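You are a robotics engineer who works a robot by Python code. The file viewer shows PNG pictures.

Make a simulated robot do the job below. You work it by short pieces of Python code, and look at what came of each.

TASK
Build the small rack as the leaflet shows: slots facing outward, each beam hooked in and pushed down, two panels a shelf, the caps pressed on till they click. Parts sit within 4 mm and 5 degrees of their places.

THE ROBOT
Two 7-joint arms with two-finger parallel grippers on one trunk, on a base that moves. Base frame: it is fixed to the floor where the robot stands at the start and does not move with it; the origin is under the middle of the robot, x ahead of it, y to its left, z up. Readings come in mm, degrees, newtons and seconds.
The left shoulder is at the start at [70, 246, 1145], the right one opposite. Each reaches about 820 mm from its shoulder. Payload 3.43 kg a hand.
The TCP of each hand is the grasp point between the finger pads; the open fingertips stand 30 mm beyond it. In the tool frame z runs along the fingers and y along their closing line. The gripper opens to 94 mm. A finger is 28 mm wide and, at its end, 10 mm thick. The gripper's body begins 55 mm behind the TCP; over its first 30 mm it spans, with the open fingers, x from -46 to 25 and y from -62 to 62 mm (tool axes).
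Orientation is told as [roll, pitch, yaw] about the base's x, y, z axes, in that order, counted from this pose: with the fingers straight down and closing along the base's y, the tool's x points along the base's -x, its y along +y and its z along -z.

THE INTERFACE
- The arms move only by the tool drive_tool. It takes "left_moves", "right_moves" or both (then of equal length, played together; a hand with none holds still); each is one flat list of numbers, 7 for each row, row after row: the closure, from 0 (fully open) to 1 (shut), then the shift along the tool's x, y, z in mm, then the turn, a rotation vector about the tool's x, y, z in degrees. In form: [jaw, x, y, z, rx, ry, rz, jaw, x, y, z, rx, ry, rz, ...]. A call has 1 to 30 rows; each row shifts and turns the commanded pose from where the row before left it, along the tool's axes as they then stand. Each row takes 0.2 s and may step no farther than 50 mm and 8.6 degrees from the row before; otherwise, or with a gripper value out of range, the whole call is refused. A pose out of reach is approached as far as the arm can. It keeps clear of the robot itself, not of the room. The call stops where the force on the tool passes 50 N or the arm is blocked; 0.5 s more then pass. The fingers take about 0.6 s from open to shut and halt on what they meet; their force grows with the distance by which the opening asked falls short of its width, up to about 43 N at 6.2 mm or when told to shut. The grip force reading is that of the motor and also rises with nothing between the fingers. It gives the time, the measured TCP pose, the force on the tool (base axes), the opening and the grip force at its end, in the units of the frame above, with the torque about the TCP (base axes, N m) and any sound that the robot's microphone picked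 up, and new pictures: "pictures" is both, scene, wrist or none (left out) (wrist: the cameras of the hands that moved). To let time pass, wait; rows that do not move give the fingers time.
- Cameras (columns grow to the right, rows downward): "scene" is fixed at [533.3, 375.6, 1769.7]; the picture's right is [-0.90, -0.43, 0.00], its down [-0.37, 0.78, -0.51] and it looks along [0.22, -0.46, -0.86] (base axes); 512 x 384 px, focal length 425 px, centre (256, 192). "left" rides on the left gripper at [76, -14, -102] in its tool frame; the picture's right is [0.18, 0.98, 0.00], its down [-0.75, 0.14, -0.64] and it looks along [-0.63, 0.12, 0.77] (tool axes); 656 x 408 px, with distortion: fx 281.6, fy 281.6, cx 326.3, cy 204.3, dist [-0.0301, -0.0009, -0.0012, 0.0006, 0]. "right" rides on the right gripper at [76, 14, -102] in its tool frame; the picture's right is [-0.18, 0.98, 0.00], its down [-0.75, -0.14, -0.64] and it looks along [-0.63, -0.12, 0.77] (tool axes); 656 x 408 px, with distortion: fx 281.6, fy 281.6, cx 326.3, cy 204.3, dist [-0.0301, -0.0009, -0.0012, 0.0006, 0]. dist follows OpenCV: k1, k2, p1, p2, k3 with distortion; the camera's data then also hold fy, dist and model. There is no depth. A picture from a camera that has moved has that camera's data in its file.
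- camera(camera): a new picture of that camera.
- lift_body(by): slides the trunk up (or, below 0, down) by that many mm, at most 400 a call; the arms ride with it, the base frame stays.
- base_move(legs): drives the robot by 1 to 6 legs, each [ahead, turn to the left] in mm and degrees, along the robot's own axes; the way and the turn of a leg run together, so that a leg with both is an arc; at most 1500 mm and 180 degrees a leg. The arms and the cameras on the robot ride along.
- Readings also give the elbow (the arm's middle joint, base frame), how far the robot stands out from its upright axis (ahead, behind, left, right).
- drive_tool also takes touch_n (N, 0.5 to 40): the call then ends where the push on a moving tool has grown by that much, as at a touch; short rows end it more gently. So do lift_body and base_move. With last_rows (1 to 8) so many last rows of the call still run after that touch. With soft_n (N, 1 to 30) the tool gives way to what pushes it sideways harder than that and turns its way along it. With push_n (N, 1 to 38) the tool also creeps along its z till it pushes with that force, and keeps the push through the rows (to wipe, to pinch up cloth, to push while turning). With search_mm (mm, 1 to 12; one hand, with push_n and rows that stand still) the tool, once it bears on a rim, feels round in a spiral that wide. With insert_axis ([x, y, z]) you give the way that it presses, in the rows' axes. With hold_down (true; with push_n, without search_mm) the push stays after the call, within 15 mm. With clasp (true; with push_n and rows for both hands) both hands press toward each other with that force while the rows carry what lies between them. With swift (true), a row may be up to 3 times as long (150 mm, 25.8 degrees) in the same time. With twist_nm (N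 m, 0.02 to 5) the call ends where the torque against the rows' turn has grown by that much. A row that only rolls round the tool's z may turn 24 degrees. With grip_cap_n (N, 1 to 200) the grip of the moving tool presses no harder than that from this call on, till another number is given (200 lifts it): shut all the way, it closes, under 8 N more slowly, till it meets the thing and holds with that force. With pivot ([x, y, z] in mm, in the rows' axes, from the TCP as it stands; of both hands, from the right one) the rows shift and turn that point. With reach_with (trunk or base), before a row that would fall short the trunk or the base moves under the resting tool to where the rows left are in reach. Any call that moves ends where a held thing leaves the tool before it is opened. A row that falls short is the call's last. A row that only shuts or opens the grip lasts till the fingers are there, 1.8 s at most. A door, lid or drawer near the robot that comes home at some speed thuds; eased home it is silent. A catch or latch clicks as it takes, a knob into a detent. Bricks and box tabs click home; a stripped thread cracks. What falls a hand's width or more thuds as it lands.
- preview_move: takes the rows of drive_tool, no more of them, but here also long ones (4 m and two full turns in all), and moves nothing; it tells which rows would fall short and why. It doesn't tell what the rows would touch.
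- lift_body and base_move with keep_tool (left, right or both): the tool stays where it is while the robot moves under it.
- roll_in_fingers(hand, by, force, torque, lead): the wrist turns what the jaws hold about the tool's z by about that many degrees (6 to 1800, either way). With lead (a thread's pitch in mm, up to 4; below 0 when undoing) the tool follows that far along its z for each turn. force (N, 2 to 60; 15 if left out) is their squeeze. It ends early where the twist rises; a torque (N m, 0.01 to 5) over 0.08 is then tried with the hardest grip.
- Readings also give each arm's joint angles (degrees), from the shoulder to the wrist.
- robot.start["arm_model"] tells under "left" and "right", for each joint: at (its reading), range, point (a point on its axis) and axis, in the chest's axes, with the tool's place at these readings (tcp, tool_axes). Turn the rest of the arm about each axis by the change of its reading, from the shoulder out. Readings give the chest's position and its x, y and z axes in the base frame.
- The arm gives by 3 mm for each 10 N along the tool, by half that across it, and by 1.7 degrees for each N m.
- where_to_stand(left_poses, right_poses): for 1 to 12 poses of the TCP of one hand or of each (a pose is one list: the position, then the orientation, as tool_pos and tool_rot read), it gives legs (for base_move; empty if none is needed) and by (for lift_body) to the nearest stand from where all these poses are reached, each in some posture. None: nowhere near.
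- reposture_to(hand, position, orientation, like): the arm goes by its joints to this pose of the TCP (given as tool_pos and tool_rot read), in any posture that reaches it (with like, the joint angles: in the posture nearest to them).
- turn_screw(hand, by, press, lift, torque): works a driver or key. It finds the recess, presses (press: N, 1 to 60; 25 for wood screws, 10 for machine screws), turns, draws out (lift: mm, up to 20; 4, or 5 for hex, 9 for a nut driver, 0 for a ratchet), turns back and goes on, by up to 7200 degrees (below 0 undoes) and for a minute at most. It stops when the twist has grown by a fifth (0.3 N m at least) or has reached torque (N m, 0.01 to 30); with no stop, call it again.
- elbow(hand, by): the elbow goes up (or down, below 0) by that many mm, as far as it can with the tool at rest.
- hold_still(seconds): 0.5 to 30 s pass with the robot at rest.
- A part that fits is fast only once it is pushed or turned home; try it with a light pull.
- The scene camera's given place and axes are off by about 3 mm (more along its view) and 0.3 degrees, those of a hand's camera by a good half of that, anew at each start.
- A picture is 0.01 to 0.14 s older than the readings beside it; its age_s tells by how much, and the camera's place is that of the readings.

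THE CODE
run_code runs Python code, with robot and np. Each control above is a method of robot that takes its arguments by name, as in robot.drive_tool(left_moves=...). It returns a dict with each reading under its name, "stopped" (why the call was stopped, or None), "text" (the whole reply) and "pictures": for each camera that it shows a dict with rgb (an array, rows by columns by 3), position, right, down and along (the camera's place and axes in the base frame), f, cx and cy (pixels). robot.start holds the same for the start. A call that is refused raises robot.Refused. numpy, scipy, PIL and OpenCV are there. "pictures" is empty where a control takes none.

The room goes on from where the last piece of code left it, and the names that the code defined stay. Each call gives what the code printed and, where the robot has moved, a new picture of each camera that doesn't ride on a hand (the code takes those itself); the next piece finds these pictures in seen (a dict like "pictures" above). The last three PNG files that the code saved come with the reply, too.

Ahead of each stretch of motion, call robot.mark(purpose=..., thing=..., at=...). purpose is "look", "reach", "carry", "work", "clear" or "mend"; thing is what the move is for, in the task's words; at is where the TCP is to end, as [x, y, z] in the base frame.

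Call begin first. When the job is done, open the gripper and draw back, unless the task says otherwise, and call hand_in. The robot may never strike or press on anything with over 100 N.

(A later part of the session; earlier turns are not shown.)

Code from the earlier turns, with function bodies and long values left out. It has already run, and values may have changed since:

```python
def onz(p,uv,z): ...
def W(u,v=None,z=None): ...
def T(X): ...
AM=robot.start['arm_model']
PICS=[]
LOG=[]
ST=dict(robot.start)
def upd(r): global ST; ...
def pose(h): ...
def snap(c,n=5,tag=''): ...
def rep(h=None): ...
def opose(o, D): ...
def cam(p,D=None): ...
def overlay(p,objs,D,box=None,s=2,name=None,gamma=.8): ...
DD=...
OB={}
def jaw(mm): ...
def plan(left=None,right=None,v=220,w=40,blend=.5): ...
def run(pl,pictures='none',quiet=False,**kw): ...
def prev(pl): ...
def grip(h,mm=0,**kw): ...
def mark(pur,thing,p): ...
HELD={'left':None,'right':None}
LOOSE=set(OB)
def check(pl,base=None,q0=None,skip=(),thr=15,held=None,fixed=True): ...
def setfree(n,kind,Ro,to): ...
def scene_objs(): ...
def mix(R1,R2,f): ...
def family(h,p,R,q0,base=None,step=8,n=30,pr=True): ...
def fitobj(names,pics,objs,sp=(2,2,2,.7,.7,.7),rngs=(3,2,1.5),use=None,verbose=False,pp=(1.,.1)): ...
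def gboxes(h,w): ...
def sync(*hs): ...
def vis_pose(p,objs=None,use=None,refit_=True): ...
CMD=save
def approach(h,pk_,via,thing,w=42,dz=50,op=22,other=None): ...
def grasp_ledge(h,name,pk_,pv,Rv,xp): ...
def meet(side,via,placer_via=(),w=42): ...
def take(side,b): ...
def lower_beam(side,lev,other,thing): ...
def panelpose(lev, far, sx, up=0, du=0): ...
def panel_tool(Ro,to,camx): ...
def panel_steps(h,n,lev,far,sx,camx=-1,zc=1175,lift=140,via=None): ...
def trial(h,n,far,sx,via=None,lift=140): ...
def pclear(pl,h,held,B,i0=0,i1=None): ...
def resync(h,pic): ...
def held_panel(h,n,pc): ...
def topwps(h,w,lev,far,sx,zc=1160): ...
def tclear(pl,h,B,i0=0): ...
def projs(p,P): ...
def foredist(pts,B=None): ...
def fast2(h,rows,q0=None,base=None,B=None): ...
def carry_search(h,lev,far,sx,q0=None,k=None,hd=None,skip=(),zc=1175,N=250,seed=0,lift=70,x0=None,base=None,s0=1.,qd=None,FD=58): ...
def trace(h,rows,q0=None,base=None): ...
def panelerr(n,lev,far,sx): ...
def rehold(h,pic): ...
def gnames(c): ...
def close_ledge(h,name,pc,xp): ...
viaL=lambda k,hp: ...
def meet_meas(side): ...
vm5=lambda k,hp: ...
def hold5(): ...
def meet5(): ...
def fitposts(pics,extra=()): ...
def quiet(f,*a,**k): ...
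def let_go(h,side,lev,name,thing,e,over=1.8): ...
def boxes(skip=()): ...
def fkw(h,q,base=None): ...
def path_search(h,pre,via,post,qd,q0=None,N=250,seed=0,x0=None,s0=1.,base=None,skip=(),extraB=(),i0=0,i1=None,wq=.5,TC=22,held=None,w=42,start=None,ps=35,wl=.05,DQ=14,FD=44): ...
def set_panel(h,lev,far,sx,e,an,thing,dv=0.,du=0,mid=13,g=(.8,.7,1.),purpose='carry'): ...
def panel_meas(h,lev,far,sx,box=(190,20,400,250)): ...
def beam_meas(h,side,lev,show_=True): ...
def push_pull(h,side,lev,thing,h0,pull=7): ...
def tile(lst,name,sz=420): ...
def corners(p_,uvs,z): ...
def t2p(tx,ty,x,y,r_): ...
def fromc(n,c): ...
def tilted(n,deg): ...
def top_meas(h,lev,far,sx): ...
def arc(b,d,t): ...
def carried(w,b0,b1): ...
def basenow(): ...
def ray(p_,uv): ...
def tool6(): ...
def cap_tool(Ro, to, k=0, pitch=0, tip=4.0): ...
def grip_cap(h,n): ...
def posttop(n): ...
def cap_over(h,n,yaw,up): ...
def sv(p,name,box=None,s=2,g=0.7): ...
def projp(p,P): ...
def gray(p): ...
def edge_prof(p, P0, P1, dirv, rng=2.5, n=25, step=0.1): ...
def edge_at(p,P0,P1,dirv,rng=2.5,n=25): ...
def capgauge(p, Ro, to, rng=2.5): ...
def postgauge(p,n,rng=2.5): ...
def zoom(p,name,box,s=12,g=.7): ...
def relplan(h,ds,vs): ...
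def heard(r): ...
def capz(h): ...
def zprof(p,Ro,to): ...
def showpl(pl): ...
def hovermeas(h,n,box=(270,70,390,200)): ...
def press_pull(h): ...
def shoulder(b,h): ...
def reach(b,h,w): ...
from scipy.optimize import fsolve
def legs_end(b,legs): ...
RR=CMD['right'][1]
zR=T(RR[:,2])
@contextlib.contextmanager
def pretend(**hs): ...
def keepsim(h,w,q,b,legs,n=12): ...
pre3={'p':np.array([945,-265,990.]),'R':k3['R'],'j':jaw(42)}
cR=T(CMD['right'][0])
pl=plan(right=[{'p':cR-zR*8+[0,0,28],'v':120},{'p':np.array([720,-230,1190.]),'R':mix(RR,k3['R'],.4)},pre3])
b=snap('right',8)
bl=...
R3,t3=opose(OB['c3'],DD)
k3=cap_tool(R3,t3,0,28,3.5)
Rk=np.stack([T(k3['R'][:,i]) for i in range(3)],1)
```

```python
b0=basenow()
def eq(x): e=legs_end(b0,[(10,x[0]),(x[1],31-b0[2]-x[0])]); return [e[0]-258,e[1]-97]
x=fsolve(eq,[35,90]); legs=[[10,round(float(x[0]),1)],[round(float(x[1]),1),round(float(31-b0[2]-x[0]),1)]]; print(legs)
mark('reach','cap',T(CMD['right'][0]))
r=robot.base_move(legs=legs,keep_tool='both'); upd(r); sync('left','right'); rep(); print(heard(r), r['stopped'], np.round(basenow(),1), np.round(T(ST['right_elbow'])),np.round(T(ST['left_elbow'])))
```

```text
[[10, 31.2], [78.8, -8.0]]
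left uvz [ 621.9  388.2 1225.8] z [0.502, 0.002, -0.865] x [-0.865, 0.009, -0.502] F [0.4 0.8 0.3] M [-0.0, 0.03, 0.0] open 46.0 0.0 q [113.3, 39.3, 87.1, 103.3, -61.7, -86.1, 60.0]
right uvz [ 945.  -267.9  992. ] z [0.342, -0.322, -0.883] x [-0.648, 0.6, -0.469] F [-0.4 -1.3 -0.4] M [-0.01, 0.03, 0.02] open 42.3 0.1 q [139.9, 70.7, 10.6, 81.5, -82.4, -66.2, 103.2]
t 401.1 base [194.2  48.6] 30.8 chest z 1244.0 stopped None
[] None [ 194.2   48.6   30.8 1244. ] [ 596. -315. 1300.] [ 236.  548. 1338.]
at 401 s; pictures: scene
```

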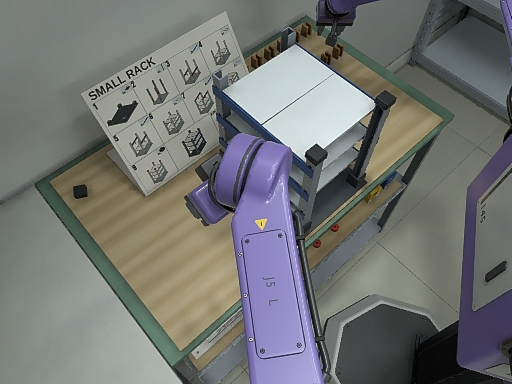

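```python
print(r['text']); print({k:v for k,v in r.items() if k not in ('text','pictures')}.keys())
```

```text
t: 401.1
left_tool_pos: [723.5, 118.1, 1225.8]
left_tool_rot: [0.4, -30.1, -23.3]
left_wrist_force: [0.7, 0.6, 0.3]
left_moment: [0.01, 0.03, 0.0]
left_opening: 46.0
left_grasp_force: 0.0
left_joint angles: [113.3, 39.3, 87.1, 103.3, -61.7, -86.1, 60.0]
left_elbow: [428.8, 414.6, 1337.5]
right_tool_pos: [768.4, -611.8, 992.0]
right_tool_rot: [-0.2, -28.0, -65.5]
right_wrist_force: [-0.9, -1.0, -0.4]
right_moment: [0.0, 0.03, 0.02]
right_opening: 42.3
right_grasp_force: 0.1
right_joint angles: [139.9, 70.7, 10.6, 81.5, -82.4, -66.2, 103.2]
right_elbow: [428.6, -520.6, 1299.6]
trunk travel left (down, up): [-824.0, 16.0]
robot x, y, heading: [197.9, -30.1, 8.1]
stands out: [581.0, 272.0, 472.0, 691.0]
chest position: [197.6, -29.2, 1244.0]
chest axes: [[0.9895, 0.1446, -0.0002], [-0.1446, 0.9895, -0.0002], [0.0002, 0.0002, 1.0]]
cut short: leg 1
dict_keys(['stopped', 't', 'left_tool_pos', 'left_tool_rot', 'left_wrist_force', 'left_moment', 'left_opening', 'left_grasp_force', 'left_joint angles', 'left_elbow', 'right_tool_pos', 'right_tool_rot', 'right_wrist_force', 'right_moment', 'right_opening', 'right_grasp_force', 'right_joint angles', 'right_elbow', 'trunk travel left (down, up)', 'robot x, y, heading', 'stands out', 'chest position', 'chest axes', 'cut short'])
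at 401 s; pictures: none, as the robot has not moved
```

```python
b0=basenow(); b1=arc(b0,75,0); print(np.round(b1,1))
cw={h:{'p':T(CMD[h][0]),'R':CMD[h][1]} for h in ('left','right')}
cw1={h:carried(cw[h],b0,b1) for h in cw}; print({h:np.round(cw1[h]['p']) for h in cw1})
qn={h:np.array(ST[h+'_joint angles']) for h in cw}
def k3pose(back=6):
    R3,t3=opose(OB['c3'],DD); k=cap_tool(R3,t3,0,28,3.5); k['p']=k['p']-back*T(R3[:,0]); return k
k3=k3pose(); z3=T(k3['R'][:,2])
with pretend(**cw1):
    pl2=plan(right=[{'p':k3['p']-z3*50,'R':k3['R'],'j':jaw(39)},{'p':k3['p'],'v':60}])
    res2=check(pl2,base=b1,q0=qn,thr=60)
```

```text
[ 258.6   87.    30.8 1244. ]
{'left': array([ 686.,  427., 1226.]), 'right': array([1009., -229.,  992.])}
rows 10 ik err 0.0 joint margin {'right': [34, 1, 0]} end q {'right': [88, 51, 30, 47, -66, -43, 89]}
  near: right tip-blocks 2.1@9; right tip-table 2.2@9; right tip-c3 4.7@9; right finger-blocks 7.1@8; right finger-c3 11.7@9; right finger-table 21.1@9; right cam-blocks 29.8@9; right body-blocks 33.1@9; right cam-R1b 42.9@2; right cam-PFR 45.4@2; right fore-R2b 46.0@4; right fore-PFR 49.4@4; right cam-R2b 49.9@0; right wrist-R2b 53.1@3; right wrist-PFR 56.5@3; right fore-S2f 56.7@4; right cam-R0 56.9@5; right upper-c4 57.1@9
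at 401 s; pictures: none, as the robot has not moved
```

```python
mark('reach','cap',cw1['right']['p'])
r=robot.base_move(legs=[[75,0]]); upd(r); sync('left','right'); rep(); print(r['text'].split('\n')[-2:], r['stopped'])
hv3={'p':k3['p']-z3*48,'R':k3['R'],'j':jaw(39)}
pl=plan(right=[dict(hv3,v=150)]); check(pl,thr=45); assert len(pl['right'])<10 and r['stopped'] is None and basenow()[0]>250
mark('reach','cap',hv3['p']); r=run(pl)
b=snap('right',8); overlay(b,[OB['c3']],DD,box=(250,50,450,220),s=6,name='o.png',gamma=.6)
```

```text
left uvz [ 681.6  425.  1228.7] z [0.503, 0.002, -0.864] x [-0.864, 0.009, -0.503] F [-0.3 -0.6 -0.6] M [0.03, -0.01, -0.03] open 46.0 0.1 q [113.3, 39.4, 87.1, 103.4, -61.7, -86.1, 59.9]
right uvz [1005.7 -230.8  992.1] z [0.346, -0.322, -0.881] x [-0.646, 0.6, -0.473] F [-0.4 -0.8 -0.2] M [0.01, -0.03, 0.04] open 42.3 0.0 q [139.9, 70.7, 10.6, 81.5, -82.4, -66.2, 103.2]
t 402.9 base [257.4  86.7] 31.1 chest z 1244.7 stopped None
['chest position: [269.1, -20.1, 1244.7]', 'chest axes: [[0.9895, 0.1444, 0.0029], [-0.1444, 0.9895, 0.0], [-0.0029, -0.0004, 1.0]]'] None
rows 7 ik err 0.0 joint margin {'right': [32, 1, 0]} end q {'right': [103, 55, 23, 62, -74, -47, 99]}
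  near: right tip-blocks 26.0@6; right finger-blocks 34.8@6; right tip-c3 36.9@6; right cam-R1b 42.6@3; right fore-R2b 43.5@6; right tip-table 44.6@6
>> ["right joints allow a turn about the tool's z of: [140.0, -270.0]"]
right err [ 2.9  0.4 -0.9] [-0.26, 0.24, -0.14]
right uvz [1042.8 -199.9  887. ] z [0.341, -0.323, -0.883] x [-0.65, 0.598, -0.469] F [-0.4  0.6  0.1] M [-0.02, 0.02, 0.0] open 39.3 0.0 q [103.9, 53.7, 21.4, 61.2, -72.0, -46.6, 98.7]
t 404.9 base [257.5  86.8] 31.1 chest z 1243.6 stopped None
at 405 s; pictures: scene, o.png
```

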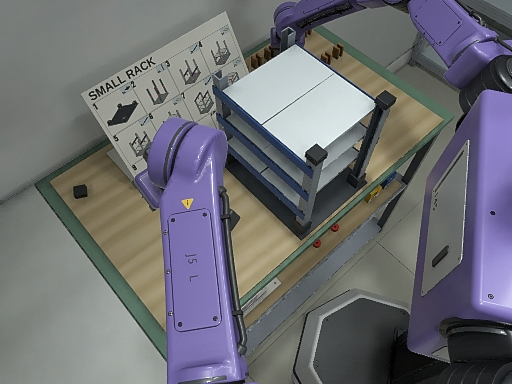

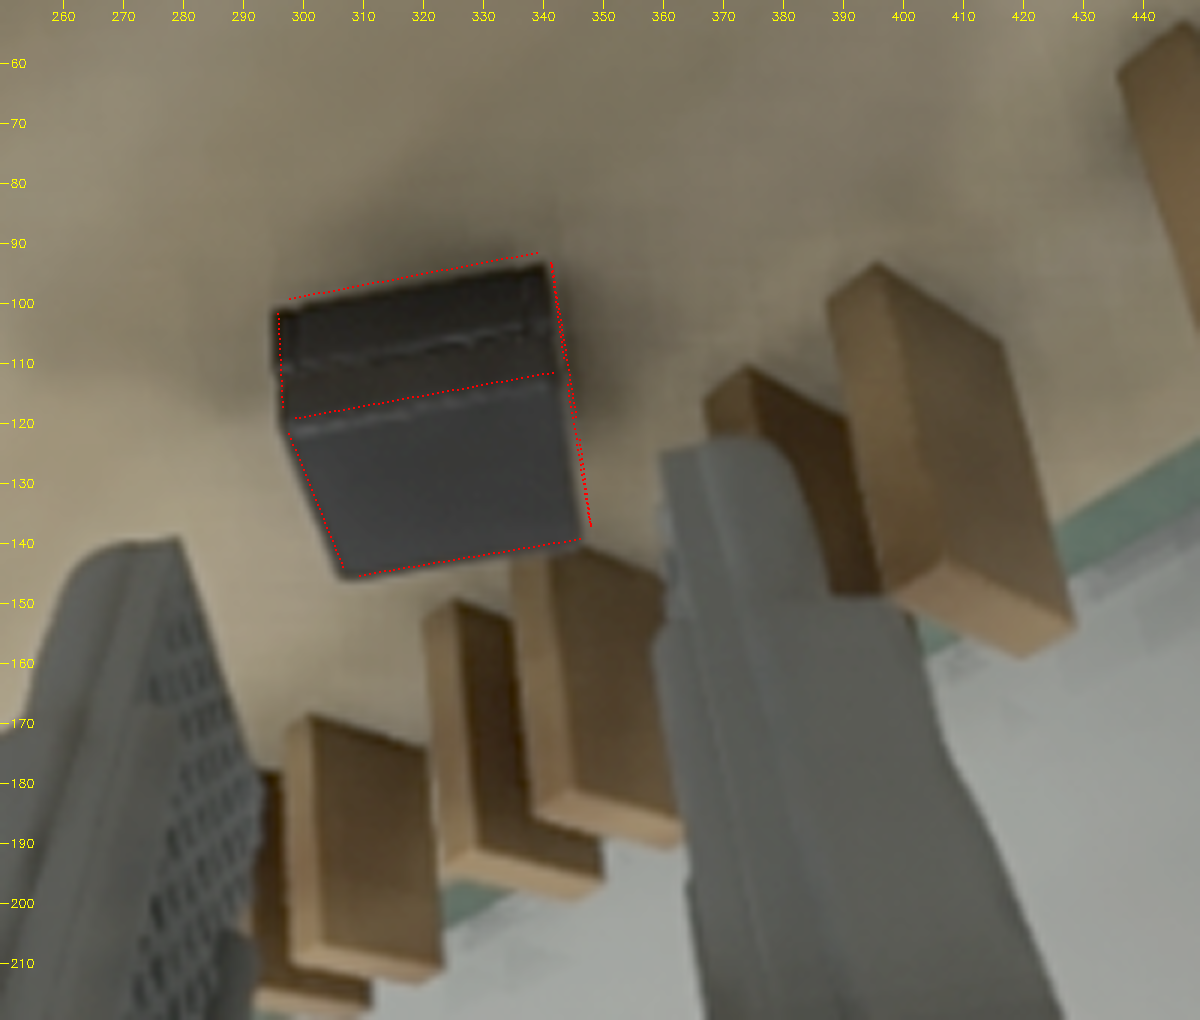

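```python
fitobj(['c3'],[b],[OB['c3']],sp=(2,2,2,2,2,2),pp=(.1,.02),rngs=(3,2,1.5)); R3,t3=opose(OB['c3'],DD); capgauge(b,R3,t3)
print('blocks',[np.round(T(onz(cam(b,DD),np.array(x,float),810.3)),1).tolist() for x in ((366.7,116),(374,110.5),(387,100),(395.5,93))])
pvb,Rvb=vis_pose(b,refit_=False); off=T(CMD['right'][0])-T(pvb); print('off',off)
k3=k3pose(6.5); print(k3['p'])
pl=plan(right=[{'p':k3['p']+off-z3*14,'R':k3['R'],'v':60},{'p':k3['p']+off,'v':40}]); assert len(pl['right'])<10
mark('reach','cap',k3['p']); r=run(pl,touch_n=6)
b=snap('right',8); overlay(b,[OB['c3']],DD,box=(250,70,450,220),s=6,name='o.png',gamma=.6)
```

```text
c3.u 1070.08(0.21), c3.v -229.43(0.22), c3.a -43.14(0.59)
265 right [0.0, 0.0, -0.01, 0.0, 0.0, 0.0]
 near bottom L [(0.2, 0.9)] R [(0.35, 1.9)]
 near top [(-1.8, 0.3), (-0.25, -0.4)]
 far top L [(-0.2, -1.0)] R [(-0.3, -4.4)]
 side +y [(0.4, 5.8)]  side -y [(-0.65, -1.3)]
 top +y [(0.25, 10.0)]  top -y [(-0.35, -2.5)]
 X [-0.7  0.7  0. ] Y [-0.7 -0.7  0. ]
blocks [[1100.2, -214.9, 810.3], [1100.4, -207.9, 810.3], [1100.3, -195.8, 810.3], [1100.1, -188.3, 810.3]]
off [-2.3 -0.5  0.9]
[1056.4 -216.6  845.5]
>> ["right joints allow a turn about the tool's z of: [90.0, -260.0]"]
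right err [ 2.5  1.3 -0.8] [-0.19, 0.45, -0.2]
right uvz [1056.6 -215.8  845.6] z [0.335, -0.325, -0.885] x [-0.646, 0.604, -0.466] F [-0.3 -0.4  0.3] M [0.04, 0.03, 0.02] open 39.3 0.2 q [88.8, 49.8, 27.8, 46.2, -62.8, -42.6, 88.8]
t 407.5 base [257.5  86.8] 31.1 chest z 1243.6 stopped None
at 407 s; pictures: scene, o.png
```

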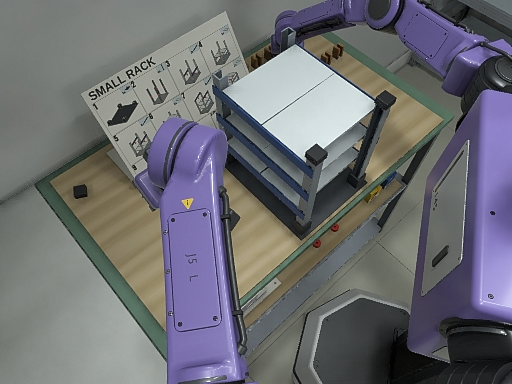

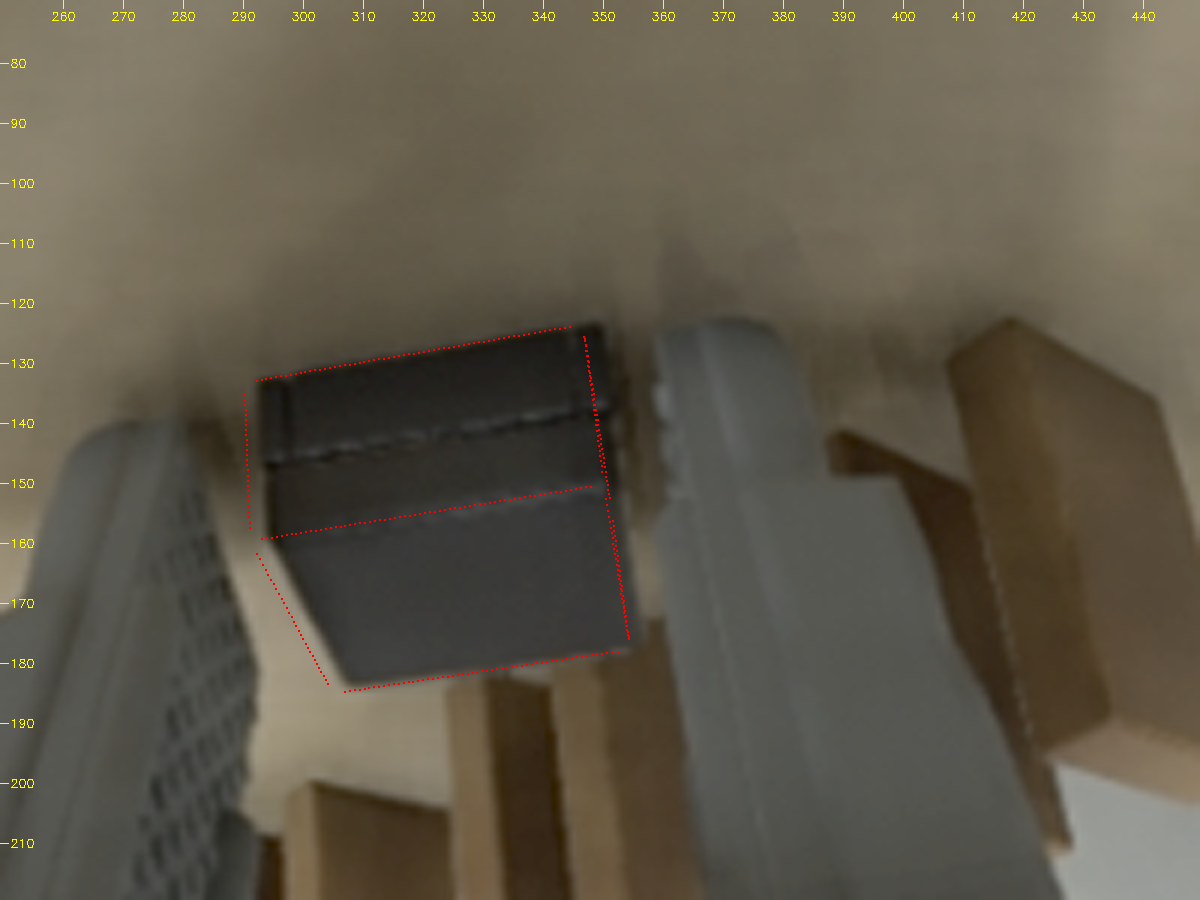

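```python
grip_cap('right','c3')
b=snap('right',8); pvb,Rvb=vis_pose(b,refit_=False)
Rc_=Rvb@HELD['right']['R']; tc=pvb+Rvb@HELD['right']['t']; print(np.round(T(tc),2)); capgauge(b,Rc_,tc); zoom(b,'b.png',(270,90,390,200),8,.6)
sync('right'); cR=T(CMD['right'][0]); RR=CMD['right'][1]; zR=T(RR[:,2])
for yaw in (0,-90):
    hvR=cap_over('right','PFR',yaw,10); print('===',yaw,np.round(hvR['p'],1),np.round(T(hvR['R'][:,2]),2))
    wr=[{'p':cR-zR*45+[0,0,8],'v':150},{'p':np.array([1030,-205,1060.]),'R':mix(RR,hvR['R'],.15)},{'p':np.array([960,-140,1200.]),'R':mix(RR,hvR['R'],.6)},{'p':hvR['p']+[4,-6,24],'R':hvR['R']},{'p':hvR['p'],'R':hvR['R'],'v':70}]
    pl=plan(right=wr); check(pl,thr=40); quiet(prev,pl)
```

```text
267 right [-1.2, -0.29, 0.21, -0.0, 0.01, -0.03]
c3.u 1070.96(0.20), c3.v -228.44(0.21), c3.a -43.17(0.47)
267 right [-0.01, -0.01, 0.02, -0.0, 0.0, -0.0]
cap in tool before [0.22, 0.77, 39.61]
right grip 29.6 42.8 F [-0.3 -0.2  0.1] stopped None
[0.22, 0.05, 39.61]
[1070.8 -228.9  809.9]
 near bottom L [(-0.95, 0.5), (1.65, 0.2)] R [(-1.0, 0.6), (2.05, 0.2)]
 near top [(-1.35, -0.1)]
 far top L [(-1.65, -0.6)] R [(-1.95, -3.4)]
 side +y [(0.55, 0.3), (2.2, 0.6)]  side -y [(-1.1, 0.4), (-0.35, -1.3)]
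 top +y [(0.4, 2.3), (1.25, -2.5)]  top -y [(-1.2, 0.8), (-0.5, -0.9), (0.25, 0.4), (2.15, 0.2)]
 X [-0.7  0.7  0. ] Y [-0.7 -0.7 -0. ]
=== 0 [ 874.1  -44.  1170. ] [ 0.5 -0.  -0.9]
rows 17 ik err 0.0 joint margin {'right': [0, 1, 9]} end q {'right': [170, 90, 27, 122, -70, -111, 97]}
  near: right held-table 5.5@0; right tip-blocks 6.9@0; right tip-table 7.5@0; right finger-blocks 9.9@0; right held-PFR 10.2@16; right tip-PFR 13.2@16; right held-blocks 15.6@0; right finger-table 26.5@0; right finger-PFR 34.9@16; right cam-PFR 35.1@6; right cam-blocks 35.5@0; right body-blocks 38.5@0; right cam-R2b 39.3@5; right held-S2f 39.8@16

=== -90 [ 892.5  -25.8 1170.1] [-0.  -0.5 -0.9]
rows 17 ik err 0.0 joint margin {'right': [7, 7, 16]} end q {'right': [152, 27, 7, 91, -21, -100, 165]}
  near: right held-table 5.6@0; right tip-blocks 6.9@0; right tip-table 7.6@0; right finger-blocks 9.9@0; right held-PFR 10.2@16; right tip-PFR 13.2@16; right held-blocks 15.6@0; right finger-table 26.5@0; right finger-PFR 35.0@16; right cam-blocks 35.6@0; right cam-PFR 37.3@6; right body-blocks 38.5@0; right held-S2f 39.8@16
at 408 s; pictures: scene, b.png
```

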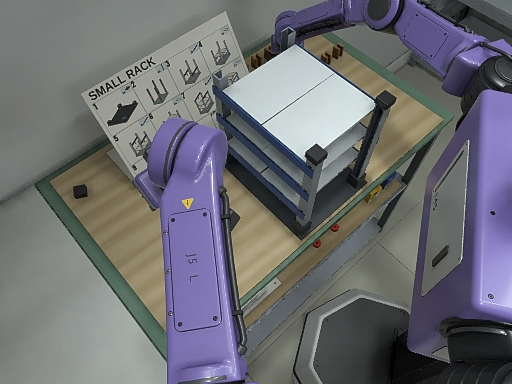

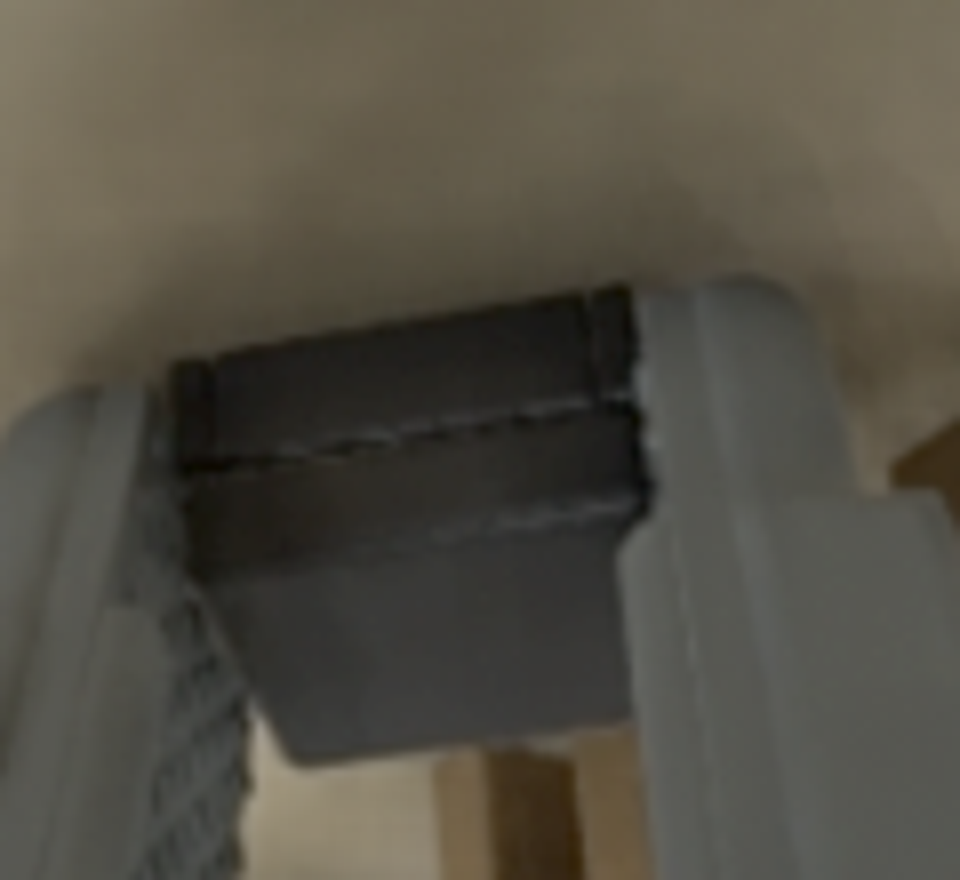

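```python
Xc=-T(Rc_[:,0]) if False else None
# shift the held cap 0.8 mm away from the camera, level
dirx=np.array([*(T(RR[:,2])[:2]),0.]); dirx/=np.linalg.norm(dirx); HELD['right']['t']=HELD['right']['t']+Rvb.T@(W(dirx*0.8)-W(np.zeros(3))); print(HELD['right']['t'])
PL={}
for yaw in (0,-90):
    hvR=cap_over('right','PFR',yaw,10); print('===',yaw,np.round(hvR['p'],1))
    wr=[{'p':cR-zR*45+[0,0,8],'v':150},{'p':np.array([1030,-205,1060.]),'R':mix(RR,hvR['R'],.15)},{'p':np.array([960,-140,1200.]),'R':mix(RR,hvR['R'],.6)},{'p':hvR['p']+[4,-6,24],'R':hvR['R']},{'p':hvR['p'],'R':hvR['R'],'v':70}]
    pl=plan(right=wr); PL[yaw]=(pl,hvR); res=check(pl,thr=0); prev(pl)
    family('right',W(hvR['p']),hvR['R'],np.array(res['right']),step=12)
print([ (np.round(j['range'])) for j in robot.start['arm_model']['right']['joints']] if 'joints' in robot.start['arm_model']['right'] else AM['right'].keys())
```

```text
[-0.5  0.  40. ]
=== 0 [ 873.3  -44.  1170. ]
rows 17 ik err 0.0 joint margin {'right': [0, 1, 9]} end q {'right': [170, 91, 27, 123, -70, -112, 97]}
  near: 
17 rows: every row is in reach
[  51   90  146  122  -70 -110   97] e0.0 elbow [ 617. -323. 1254.]
[  68   90  129  122  -70 -111   97] e0.0 elbow [ 617. -323. 1253.]
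[  85   90  112  122  -70 -111   97] e0.0 elbow [ 617. -323. 1252.]
[ 102   90   95  122  -70 -111   97] e0.0 elbow [ 617. -322. 1252.]
[ 119   90   78  122  -70 -111   97] e0.0 elbow [ 618. -322. 1251.]
[ 136   90   61  122  -70 -111   97] e0.0 elbow [ 618. -322. 1251.]
[ 153   90   44  122  -70 -111   97] e0.0 elbow [ 618. -322. 1250.]
[ 170   91   27  123  -70 -112   97] e0.0 elbow [ 618. -322. 1249.]
=== -90 [ 892.5  -25.  1170.1]
rows 17 ik err 0.0 joint margin {'right': [7, 7, 16]} end q {'right': [152, 26, 7, 91, -21, -100, 165]}
  near: 
17 rows: every row is in reach
[138 -22 -41  91  37 -81 114] e0.0 elbow [ 572.   95. 1432.]
[144 -13 -29  91  22 -79 124] e0.0 elbow [ 580.   53. 1460.]
[149  -3 -19  91   7 -81 136] e0.0 elbow [ 592.    6. 1477.]
[152   9  -9  91  -6 -86 147] e0.0 elbow [ 609.  -45. 1481.]
[152  21   2  91 -16 -95 159] e0.0 elbow [ 628.  -96. 1470.]
[ 151   32   13   91  -24 -106  171] e0.0 elbow [ 648. -140. 1446.]
dict_keys(['at', 'range', 'point', 'axis', 'slides', 'tcp', 'tool_axes'])
at 408 s; pictures: scene
```

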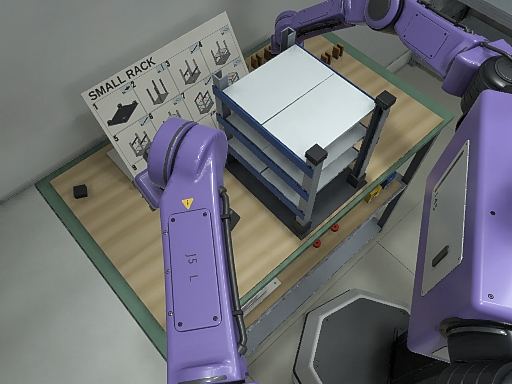

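```python
pl,hvR=PL[-90]; mark('carry','cap',hvR['p']); r=run(pl)
b,pvb,Rvb=hovermeas('right','PFR'); overlay(b,scene_objs(),DD,s=2,name='o2.png',gamma=.7)
```

```text
>> ["right joints allow a turn about the tool's z of: [50.0, -360.0]"]
right err [-2.8 -0.3 -0.1] [0.17, 0.18, 0.45]
right uvz [ 889.7  -25.2 1170. ] z [0.0, -0.462, -0.887] x [-0.011, 0.887, -0.462] F [ 0.1 -1.2 -0.2] M [0.02, -0.02, 0.02] open 29.6 42.8 q [152.9, 21.4, 2.1, 91.6, -17.2, -94.8, 159.6]
t 411.9 base [257.5  86.8] 31.1 chest z 1243.9 stopped None
269 right [-0.44, 0.26, -0.81, 0.04, 0.04, -0.02]
cap [ 890.7  -46.  1133.9] axis [-0. -0.  1.] [ 0. -1. -0.]
 near bottom L [(-0.95, 0.3), (0.15, -0.4)] R [(-0.25, 3.1), (2.15, 2.2)]
 near top [(-1.05, -0.6)]
 far top L [(-1.85, 0.1), (-0.35, -0.4)] R [(-0.5, -0.7)]
 side +y [(0.7, 4.7), (1.6, -1.5), (2.45, 2.4)]  side -y [(-0.15, -6.5)]
 top +y [(0.25, 0.8), (1.1, -0.6)]  top -y [(-1.35, 0.1), (-0.65, -0.4), (0.1, 0.2), (0.9, -0.1)]
 X [-0.  1.  0.] Y [-1. -0. -0.]
PFR [ 892.5  -43.9 1124.9]  X [-0.  1.  0.] Y [-1. -0. -0.]
 near top L [(-2.1, -0.0), (-0.85, 0.1), (0.55, 0.0), (3.55, -0.1)] R [(-1.0, 0.9), (1.0, 0.4), (3.3, 0.5)]
 side +y [(-2.25, 3.8), (-1.55, -3.4), (-0.55, 2.0), (1.6, 2.4)]  side -y [(-1.35, -17.1), (1.75, -4.5)]
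 low +y [(-1.55, 2.9), (0.25, 0.7), (1.95, 0.7)]  low -y [(-0.9, -11.6), (2.05, -3.5)]
at 412 s; pictures: scene, o.png, z.png, o2.png
```

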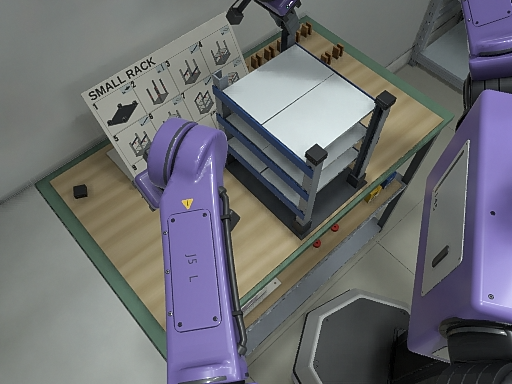

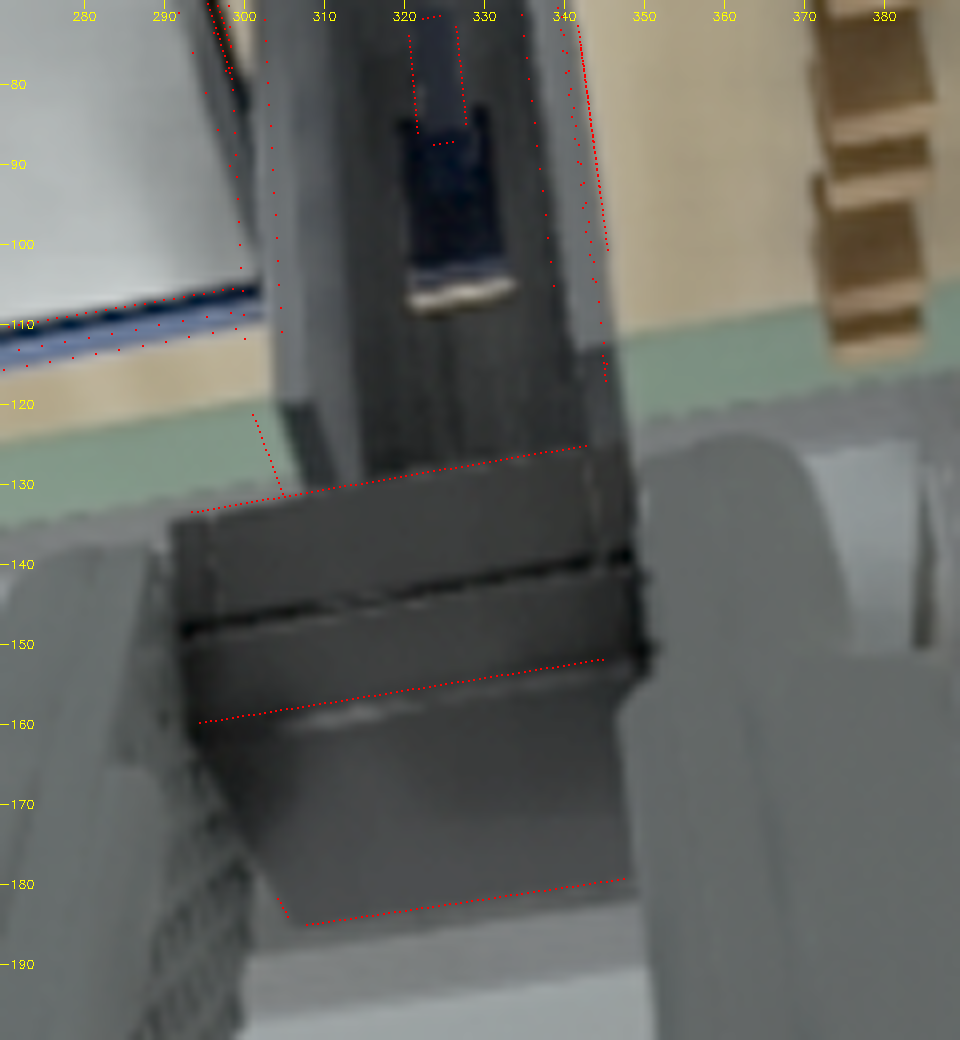

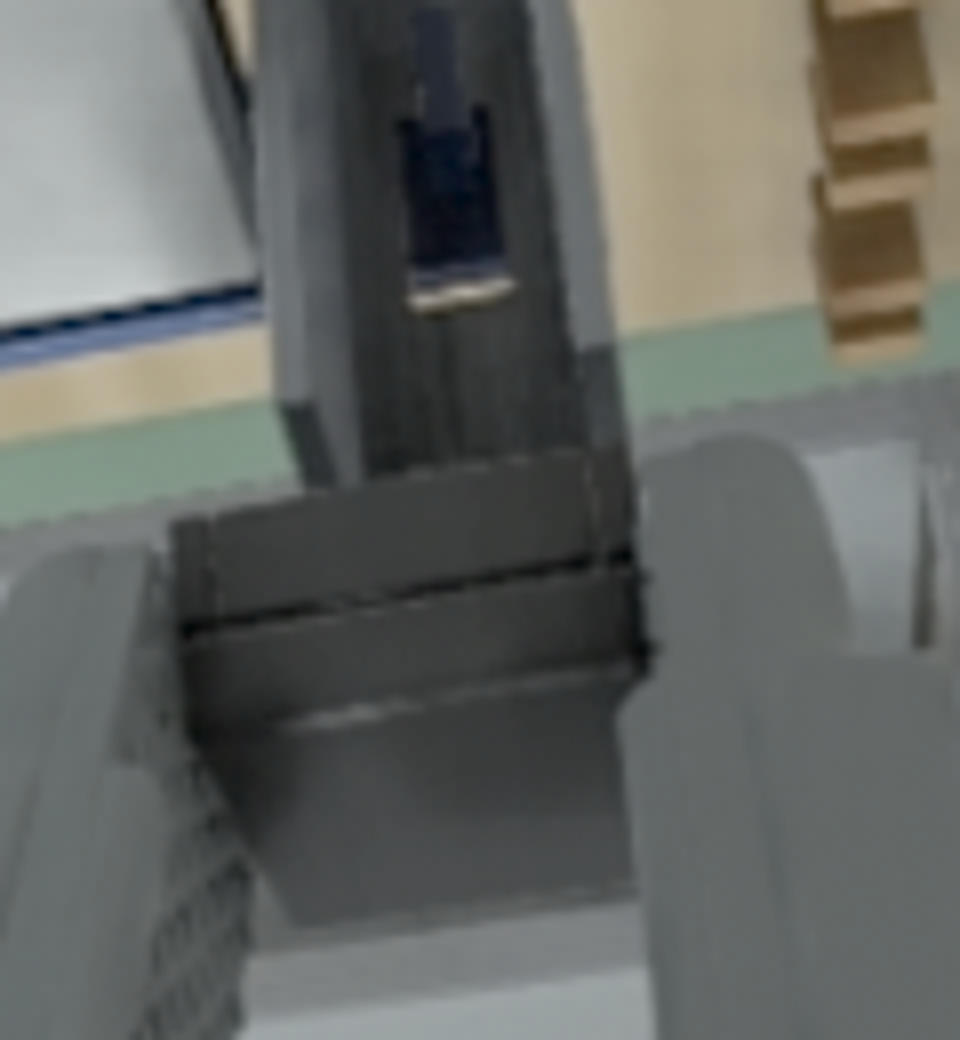

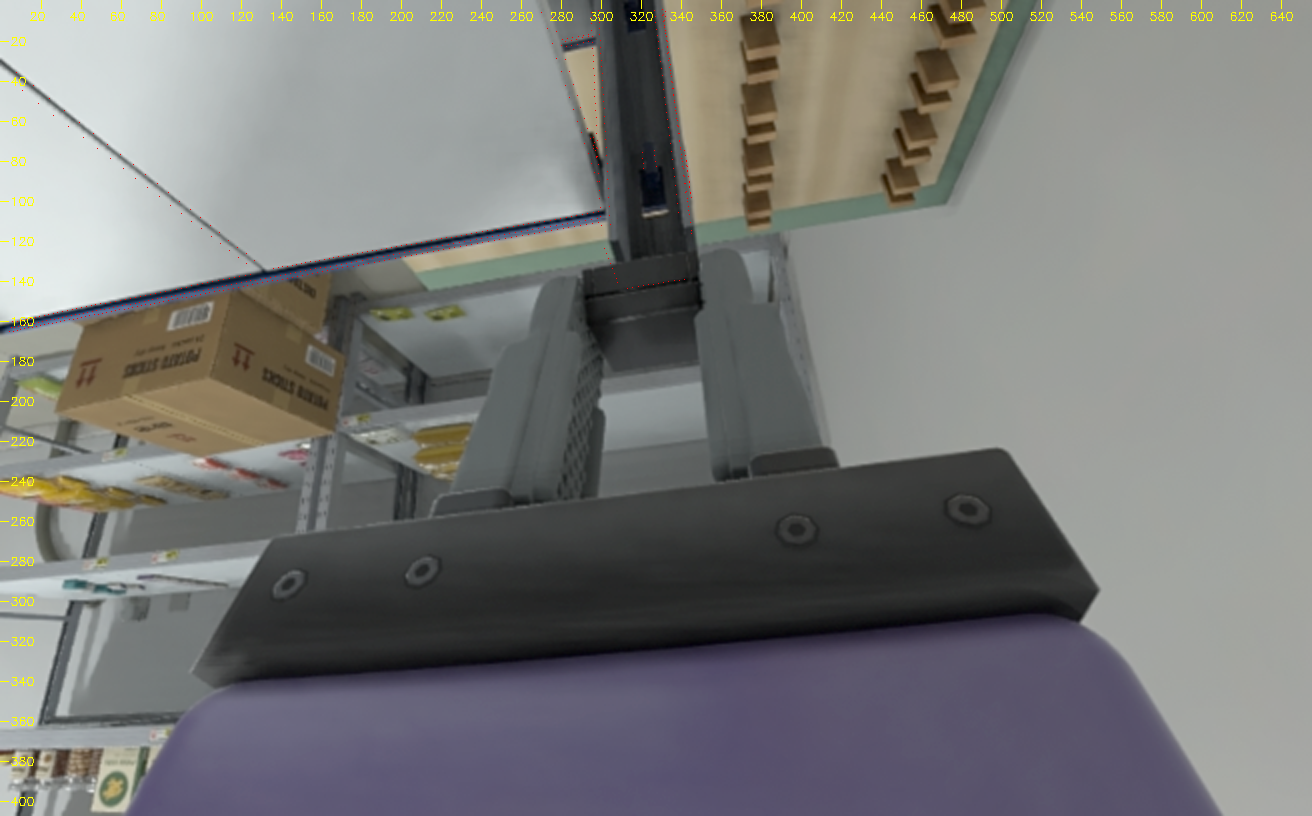

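```python
c=cam(b,DD)
for x in ((304.2,119.7),(346.6,112.4)):
    print([np.round(T(onz(c,np.array(x),z)),2).tolist() for z in (1124,1125,1126)])
fitobj(['PFR'],[b],[OB['PFR']],sp=(1.5,1.5,.2,.3,.3,.5),pp=(.1,.02),rngs=(4,2.5,1.5))
Rp,tp=posttop('PFR'); postgauge(b,'PFR')
X=Rp[:,1];Y=-Rp[:,0];Z=Rp[:,2]; print(np.round(T(X),2))
F=lambda x,y,z:tp+X*x+Y*y+Z*z
print('flange tops',edge_at(b,F(12,9.8,0),F(12,11.2,0),X,3,8),edge_at(b,F(12,-9.8,0),F(12,-11.2,0),X,3,8))
overlay(b,[OB['PFR']],DD,box=(290,95,360,140),s=14,name='o.png',gamma=.7)
print('reading',np.round(T(pose('right')[0]),1) if True else '', 'vis',np.round(T(pvb),1))
```

```text
[[882.3, -34.02, 1124.0], [882.52, -32.84, 1125.0], [882.75, -31.65, 1126.0]]
[[905.5, -33.9, 1124.0], [905.49, -32.72, 1125.0], [905.49, -31.54, 1126.0]]
PFR.u 894.19(0.70), PFR.v -32.81(1.05), PFR.z 815.25(0.19), PFR.ru 0.50(0.22), PFR.rv 0.01(0.15), PFR.rz 0.22(0.43)
269 right [0.0, 0.01, -0.01, 0.0, -0.0, -0.0]
PFR [ 894.3  -47.3 1124.9]  X [-0.  1.  0.] Y [-1. -0.  0.]
 near top L [(1.5, 0.3)] R [(1.3, 0.5)]
 side +y [(-0.5, 4.2), (0.15, -1.8), (0.9, 1.8)]  side -y [(-0.3, -15.8)]
 low +y [(-0.15, 4.6)]  low -y [(-0.15, -12.2)]
[-0.  1.  0.]
flange tops [(1.35, 3.5)] [(1.65, 3.0)]
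reading [ 889.7  -25.2 1170. ] vis [ 890.7  -27.1 1169.1]
at 412 s; pictures: o.png
```

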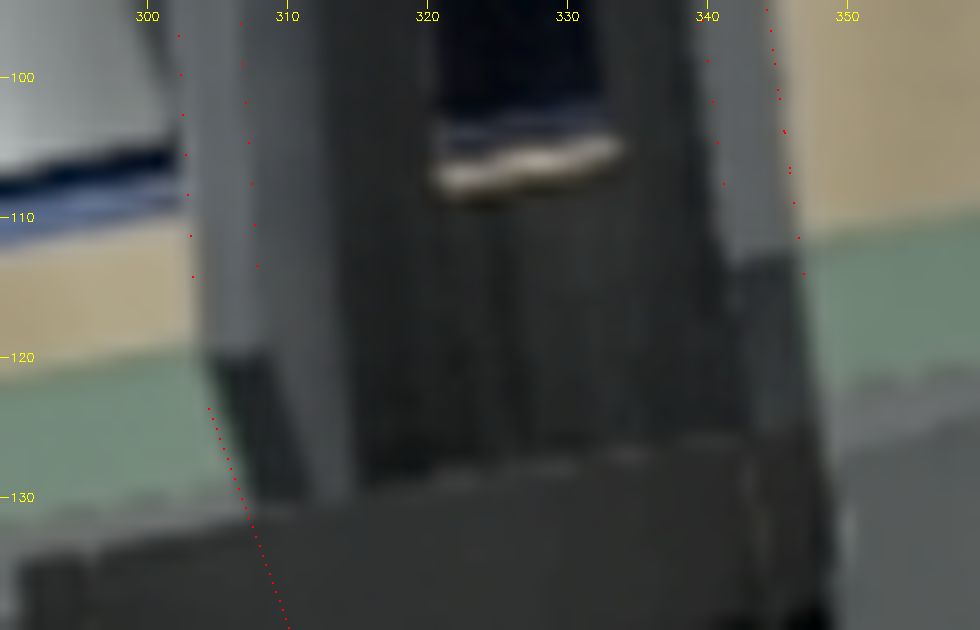

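```python
mark('carry','cap',T(pvb)+np.array([3.8,.7,-17]))
c_=T(CMD['right'][0])
pl=plan(right=[{'p':c_+[3.8,.7,-3.5],'v':14},{'p':c_+[3.8,.7,-21],'v':12}],blend=0.3); showpl(pl); assert len(pl['right'])<16
r=run(pl,touch_n=5); print(heard(r)); b=capz('right'); zoom(b,'z.png',(270,70,390,200),8,.6)
```

```text
right <class 'tuple'> 11
   [[893.1, -24.8, 1169.5], '', 1.0]
   [[894.9, -24.5, 1167.8], '', 1.0]
   [[896.1, -24.3, 1165.8], '', 1.0]
   [[896.3, -24.3, 1163.6], '', 1.0]
   [[896.3, -24.3, 1161.2], '', 1.0]
   [[896.3, -24.3, 1158.9], '', 1.0]
   [[896.3, -24.3, 1156.6], '', 1.0]
   [[896.3, -24.3, 1154.3], '', 1.0]
   [[896.3, -24.3, 1152.0], '', 1.0]
   [[896.3, -24.3, 1149.9], '', 1.0]
   [[896.3, -24.3, 1149.1], '', 1.0]
>> ["right joints allow a turn about the tool's z of: [50.0, -360.0]", 'heard: snap']
right err [-2.2 -0.6  3.6] [-0.23, -0.0, 0.34]
right uvz [ 894.1  -24.9 1152.7] z [0.002, -0.468, -0.884] x [-0.008, 0.884, -0.468] F [0.1 0.  4.5] M [-0.13, 0.07, -0.03] open 29.6 43.0 q [150.2, 15.6, -2.9, 91.2, -14.0, -87.8, 153.8]
t 414.3 base [257.5  86.8] 31.1 chest z 1243.7 stopped None
['heard: snap']
270 right [0.59, -1.0, -0.14, -0.04, -0.06, 0.04]
cap bottom [ 894.8  -44.9 1116.3]
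at 414 s; pictures: scene, z.png
```

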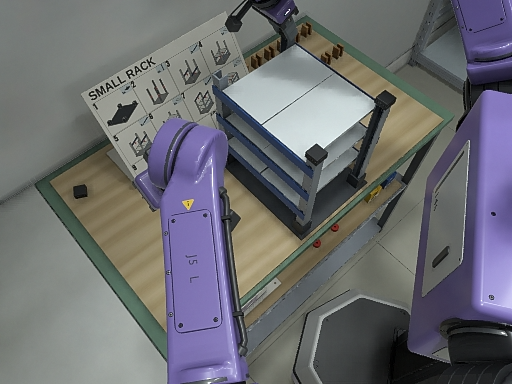

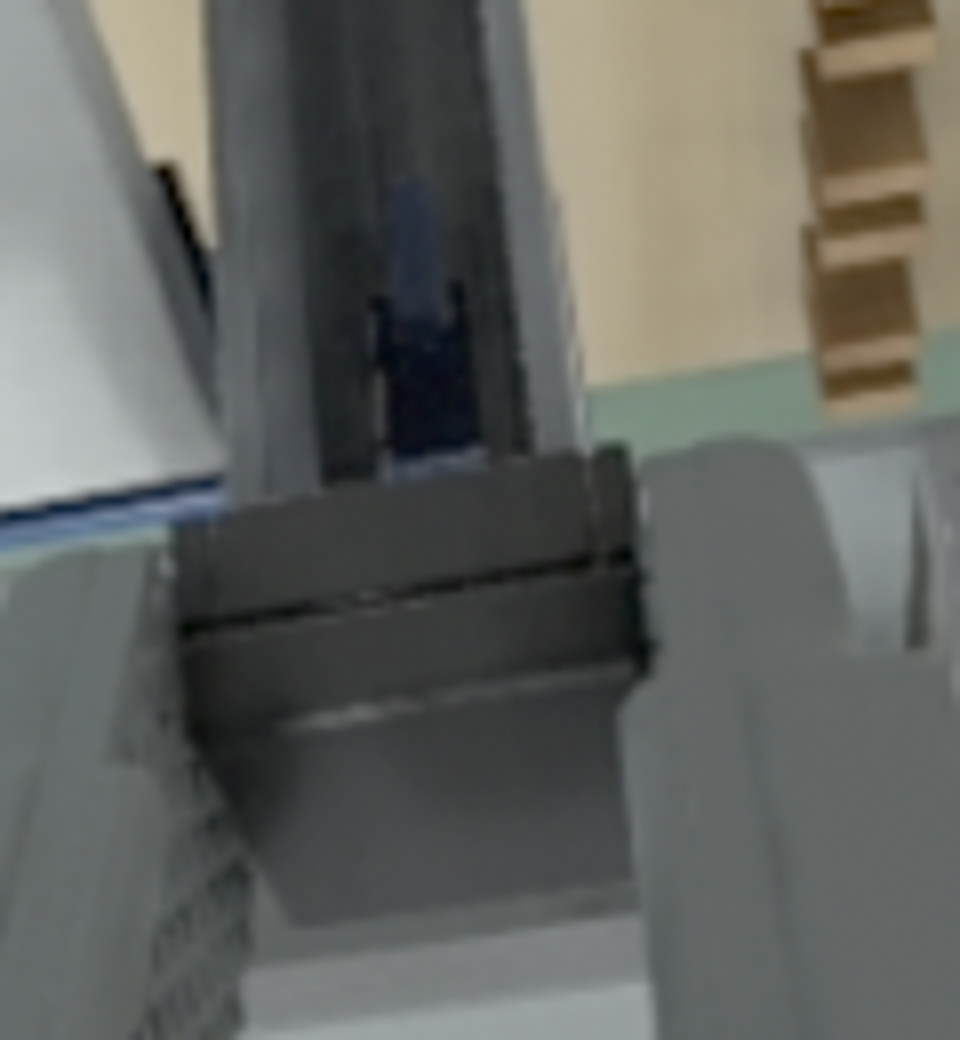

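```python
b=press_pull('right')
pvb,Rvb=vis_pose(b,refit_=False); setfree('c3','cap',Rvb@HELD['right']['R'],pvb+Rvb@HELD['right']['t'])
HELD['right']=None; LOOSE.add('c3')
b0=basenow(); print(np.round(b0,1))
R1_,t1_=opose(OB['c1'],DD)
for hd,dz,pitch in ((-25,120,35),(-30,120,35),(-35,100,35),(-35,140,35),(-35,200,35),(-40,140,35),(-35,140,30),(-35,140,40)):
    k1=cap_tool(R1_,t1_,0,pitch,3.5); bb=(b0[0],b0[1],hd,b0[3]-dz); print(hd,dz,pitch,round(reach(bb,'left',k1)))
print(np.round(AM['right']['range']))
```

```text
>> ["right joints allow a turn about the tool's z of: [50.0, -360.0]", "stopped in row 7 (right hand): the force on the tool changed by as much as was asked; the commanded pose now lies on the row's line, as far along as the tool got"]
right err [0.5 0.4 9.3] [-0.2, 0.26, 0.06]
right uvz [ 894.5  -24.5 1152. ] z [-0.001, -0.471, -0.882] x [-0.011, 0.882, -0.471] F [-0.1  0.1  3.3] M [-0.07, 0.03, -0.03] open 29.6 43.4 q [149.9, 15.1, -3.1, 90.9, -13.3, -87.9, 153.5]
t 416.2 base [257.5  86.8] 31.1 chest z 1243.3 stopped stopped in row 7 (right hand): the force on the tool changed by as much as was asked; the commanded pose now lies on the row's line, as far along as the tool got
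["stopped in row 7 (right hand): the force on the tool changed by as much as was asked; the commanded pose now lies on the row's line, as far along as the tool got"]
271 right [0.12, -0.14, -0.8, -0.04, -0.1, -0.01]
cap bottom [ 895.   -44.3 1116.4]
>> ["right joints allow a turn about the tool's z of: [50.0, -360.0]", "stopped in row 7 (right hand): the force on the tool changed by as much as was asked; the commanded pose now lies on the row's line, as far along as the tool got"]
right err [-2.1 -0.6 -5.5] [0.5, -0.26, -0.06]
right uvz [ 892.4  -25.1 1151.5] z [0.002, -0.463, -0.886] x [-0.008, 0.886, -0.463] F [-0.4 -1.2 -1.9] M [0.0, 0.07, -0.01] open 29.6 43.2 q [150.6, 15.1, -3.4, 91.7, -13.6, -87.2, 153.3]
t 418.5 base [257.5  86.8] 31.1 chest z 1244.3 stopped stopped in row 7 (right hand): the force on the tool changed by as much as was asked; the commanded pose now lies on the row's line, as far along as the tool got
["stopped in row 7 (right hand): the force on the tool changed by as much as was asked; the commanded pose now lies on the row's line, as far along as the tool got"]
272 right [0.41, -0.4, 1.12, -0.02, -0.02, 0.06]
cap bottom [ 894.7  -45.1 1116.1]
[ 257.5   86.8   31.1 1244.3]
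-25 120 35 619
-30 120 35 613
-35 100 35 613
-35 140 35 605
-35 200 35 598
-40 140 35 604
-35 140 30 612
-35 140 40 600
[[ -66.  170.]
 [ -23.  147.]
 [-147.  147.]
 [   2.  144.]
 [-164.  164.]
 [-164.  164.]
 [-172.  172.]]
at 418 s; pictures: scene
```

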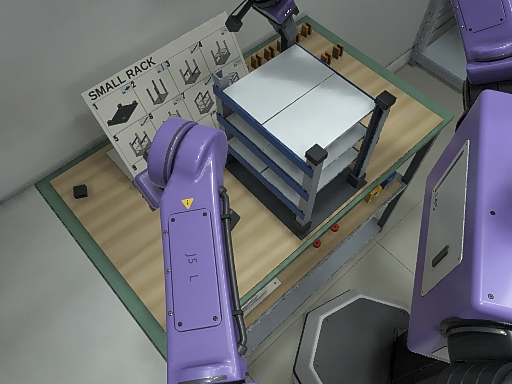

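```python
p262=PICS[262]; c=cam(p262,DD)
for x in ((420,168),(520,153),(640,141),(560,135)):
    print(x,[np.round(T(onz(c,np.array(x,float),z))).tolist() for z in (0,400)])
s_=snap('scene'); 
for x in ((405,66),(470,105),(425,35)): print('scene',x,np.round(T(onz(s_,np.array(x,float),0))))
zoom(b,'z.png',(0,0,656,408),2,.7); a=snap('left'); zoom(a,'a.png',(0,0,656,408),2,.7)
import itertools
ext=[(e['t'],np.round(T(e['right_elbow'])).tolist(),np.round(T(e['right_tool_pos'])).tolist()) for e in LOG]
print(min(ext,key=lambda x:x[1][1]),min(ext,key=lambda x:x[2][1]))
```

```text
(420, 168) [[65.0, 1952.0, -0.0], [240.0, 1254.0, 400.0]]
(520, 153) [[-732.0, 1939.0, 0.0], [-294.0, 1245.0, 400.0]]
(640, 141) [[-1723.0, 2018.0, 0.0], [-959.0, 1298.0, 400.0]]
(560, 135) [[-944.0, 1757.0, 0.0], [-436.0, 1123.0, 400.0]]
scene (405, 66) [ 1182. -1366.    -0.]
scene (470, 105) [  755. -1391.     0.]
scene (425, 35) [ 1268. -1674.     0.]
(84.7, [363.0, -456.0, 1319.0], [704.0, -331.0, 1103.0]) (10.2, [375.0, -307.0, 1390.0], [442.0, -631.0, 1144.0])
at 418 s; pictures: z.png, a.png
```

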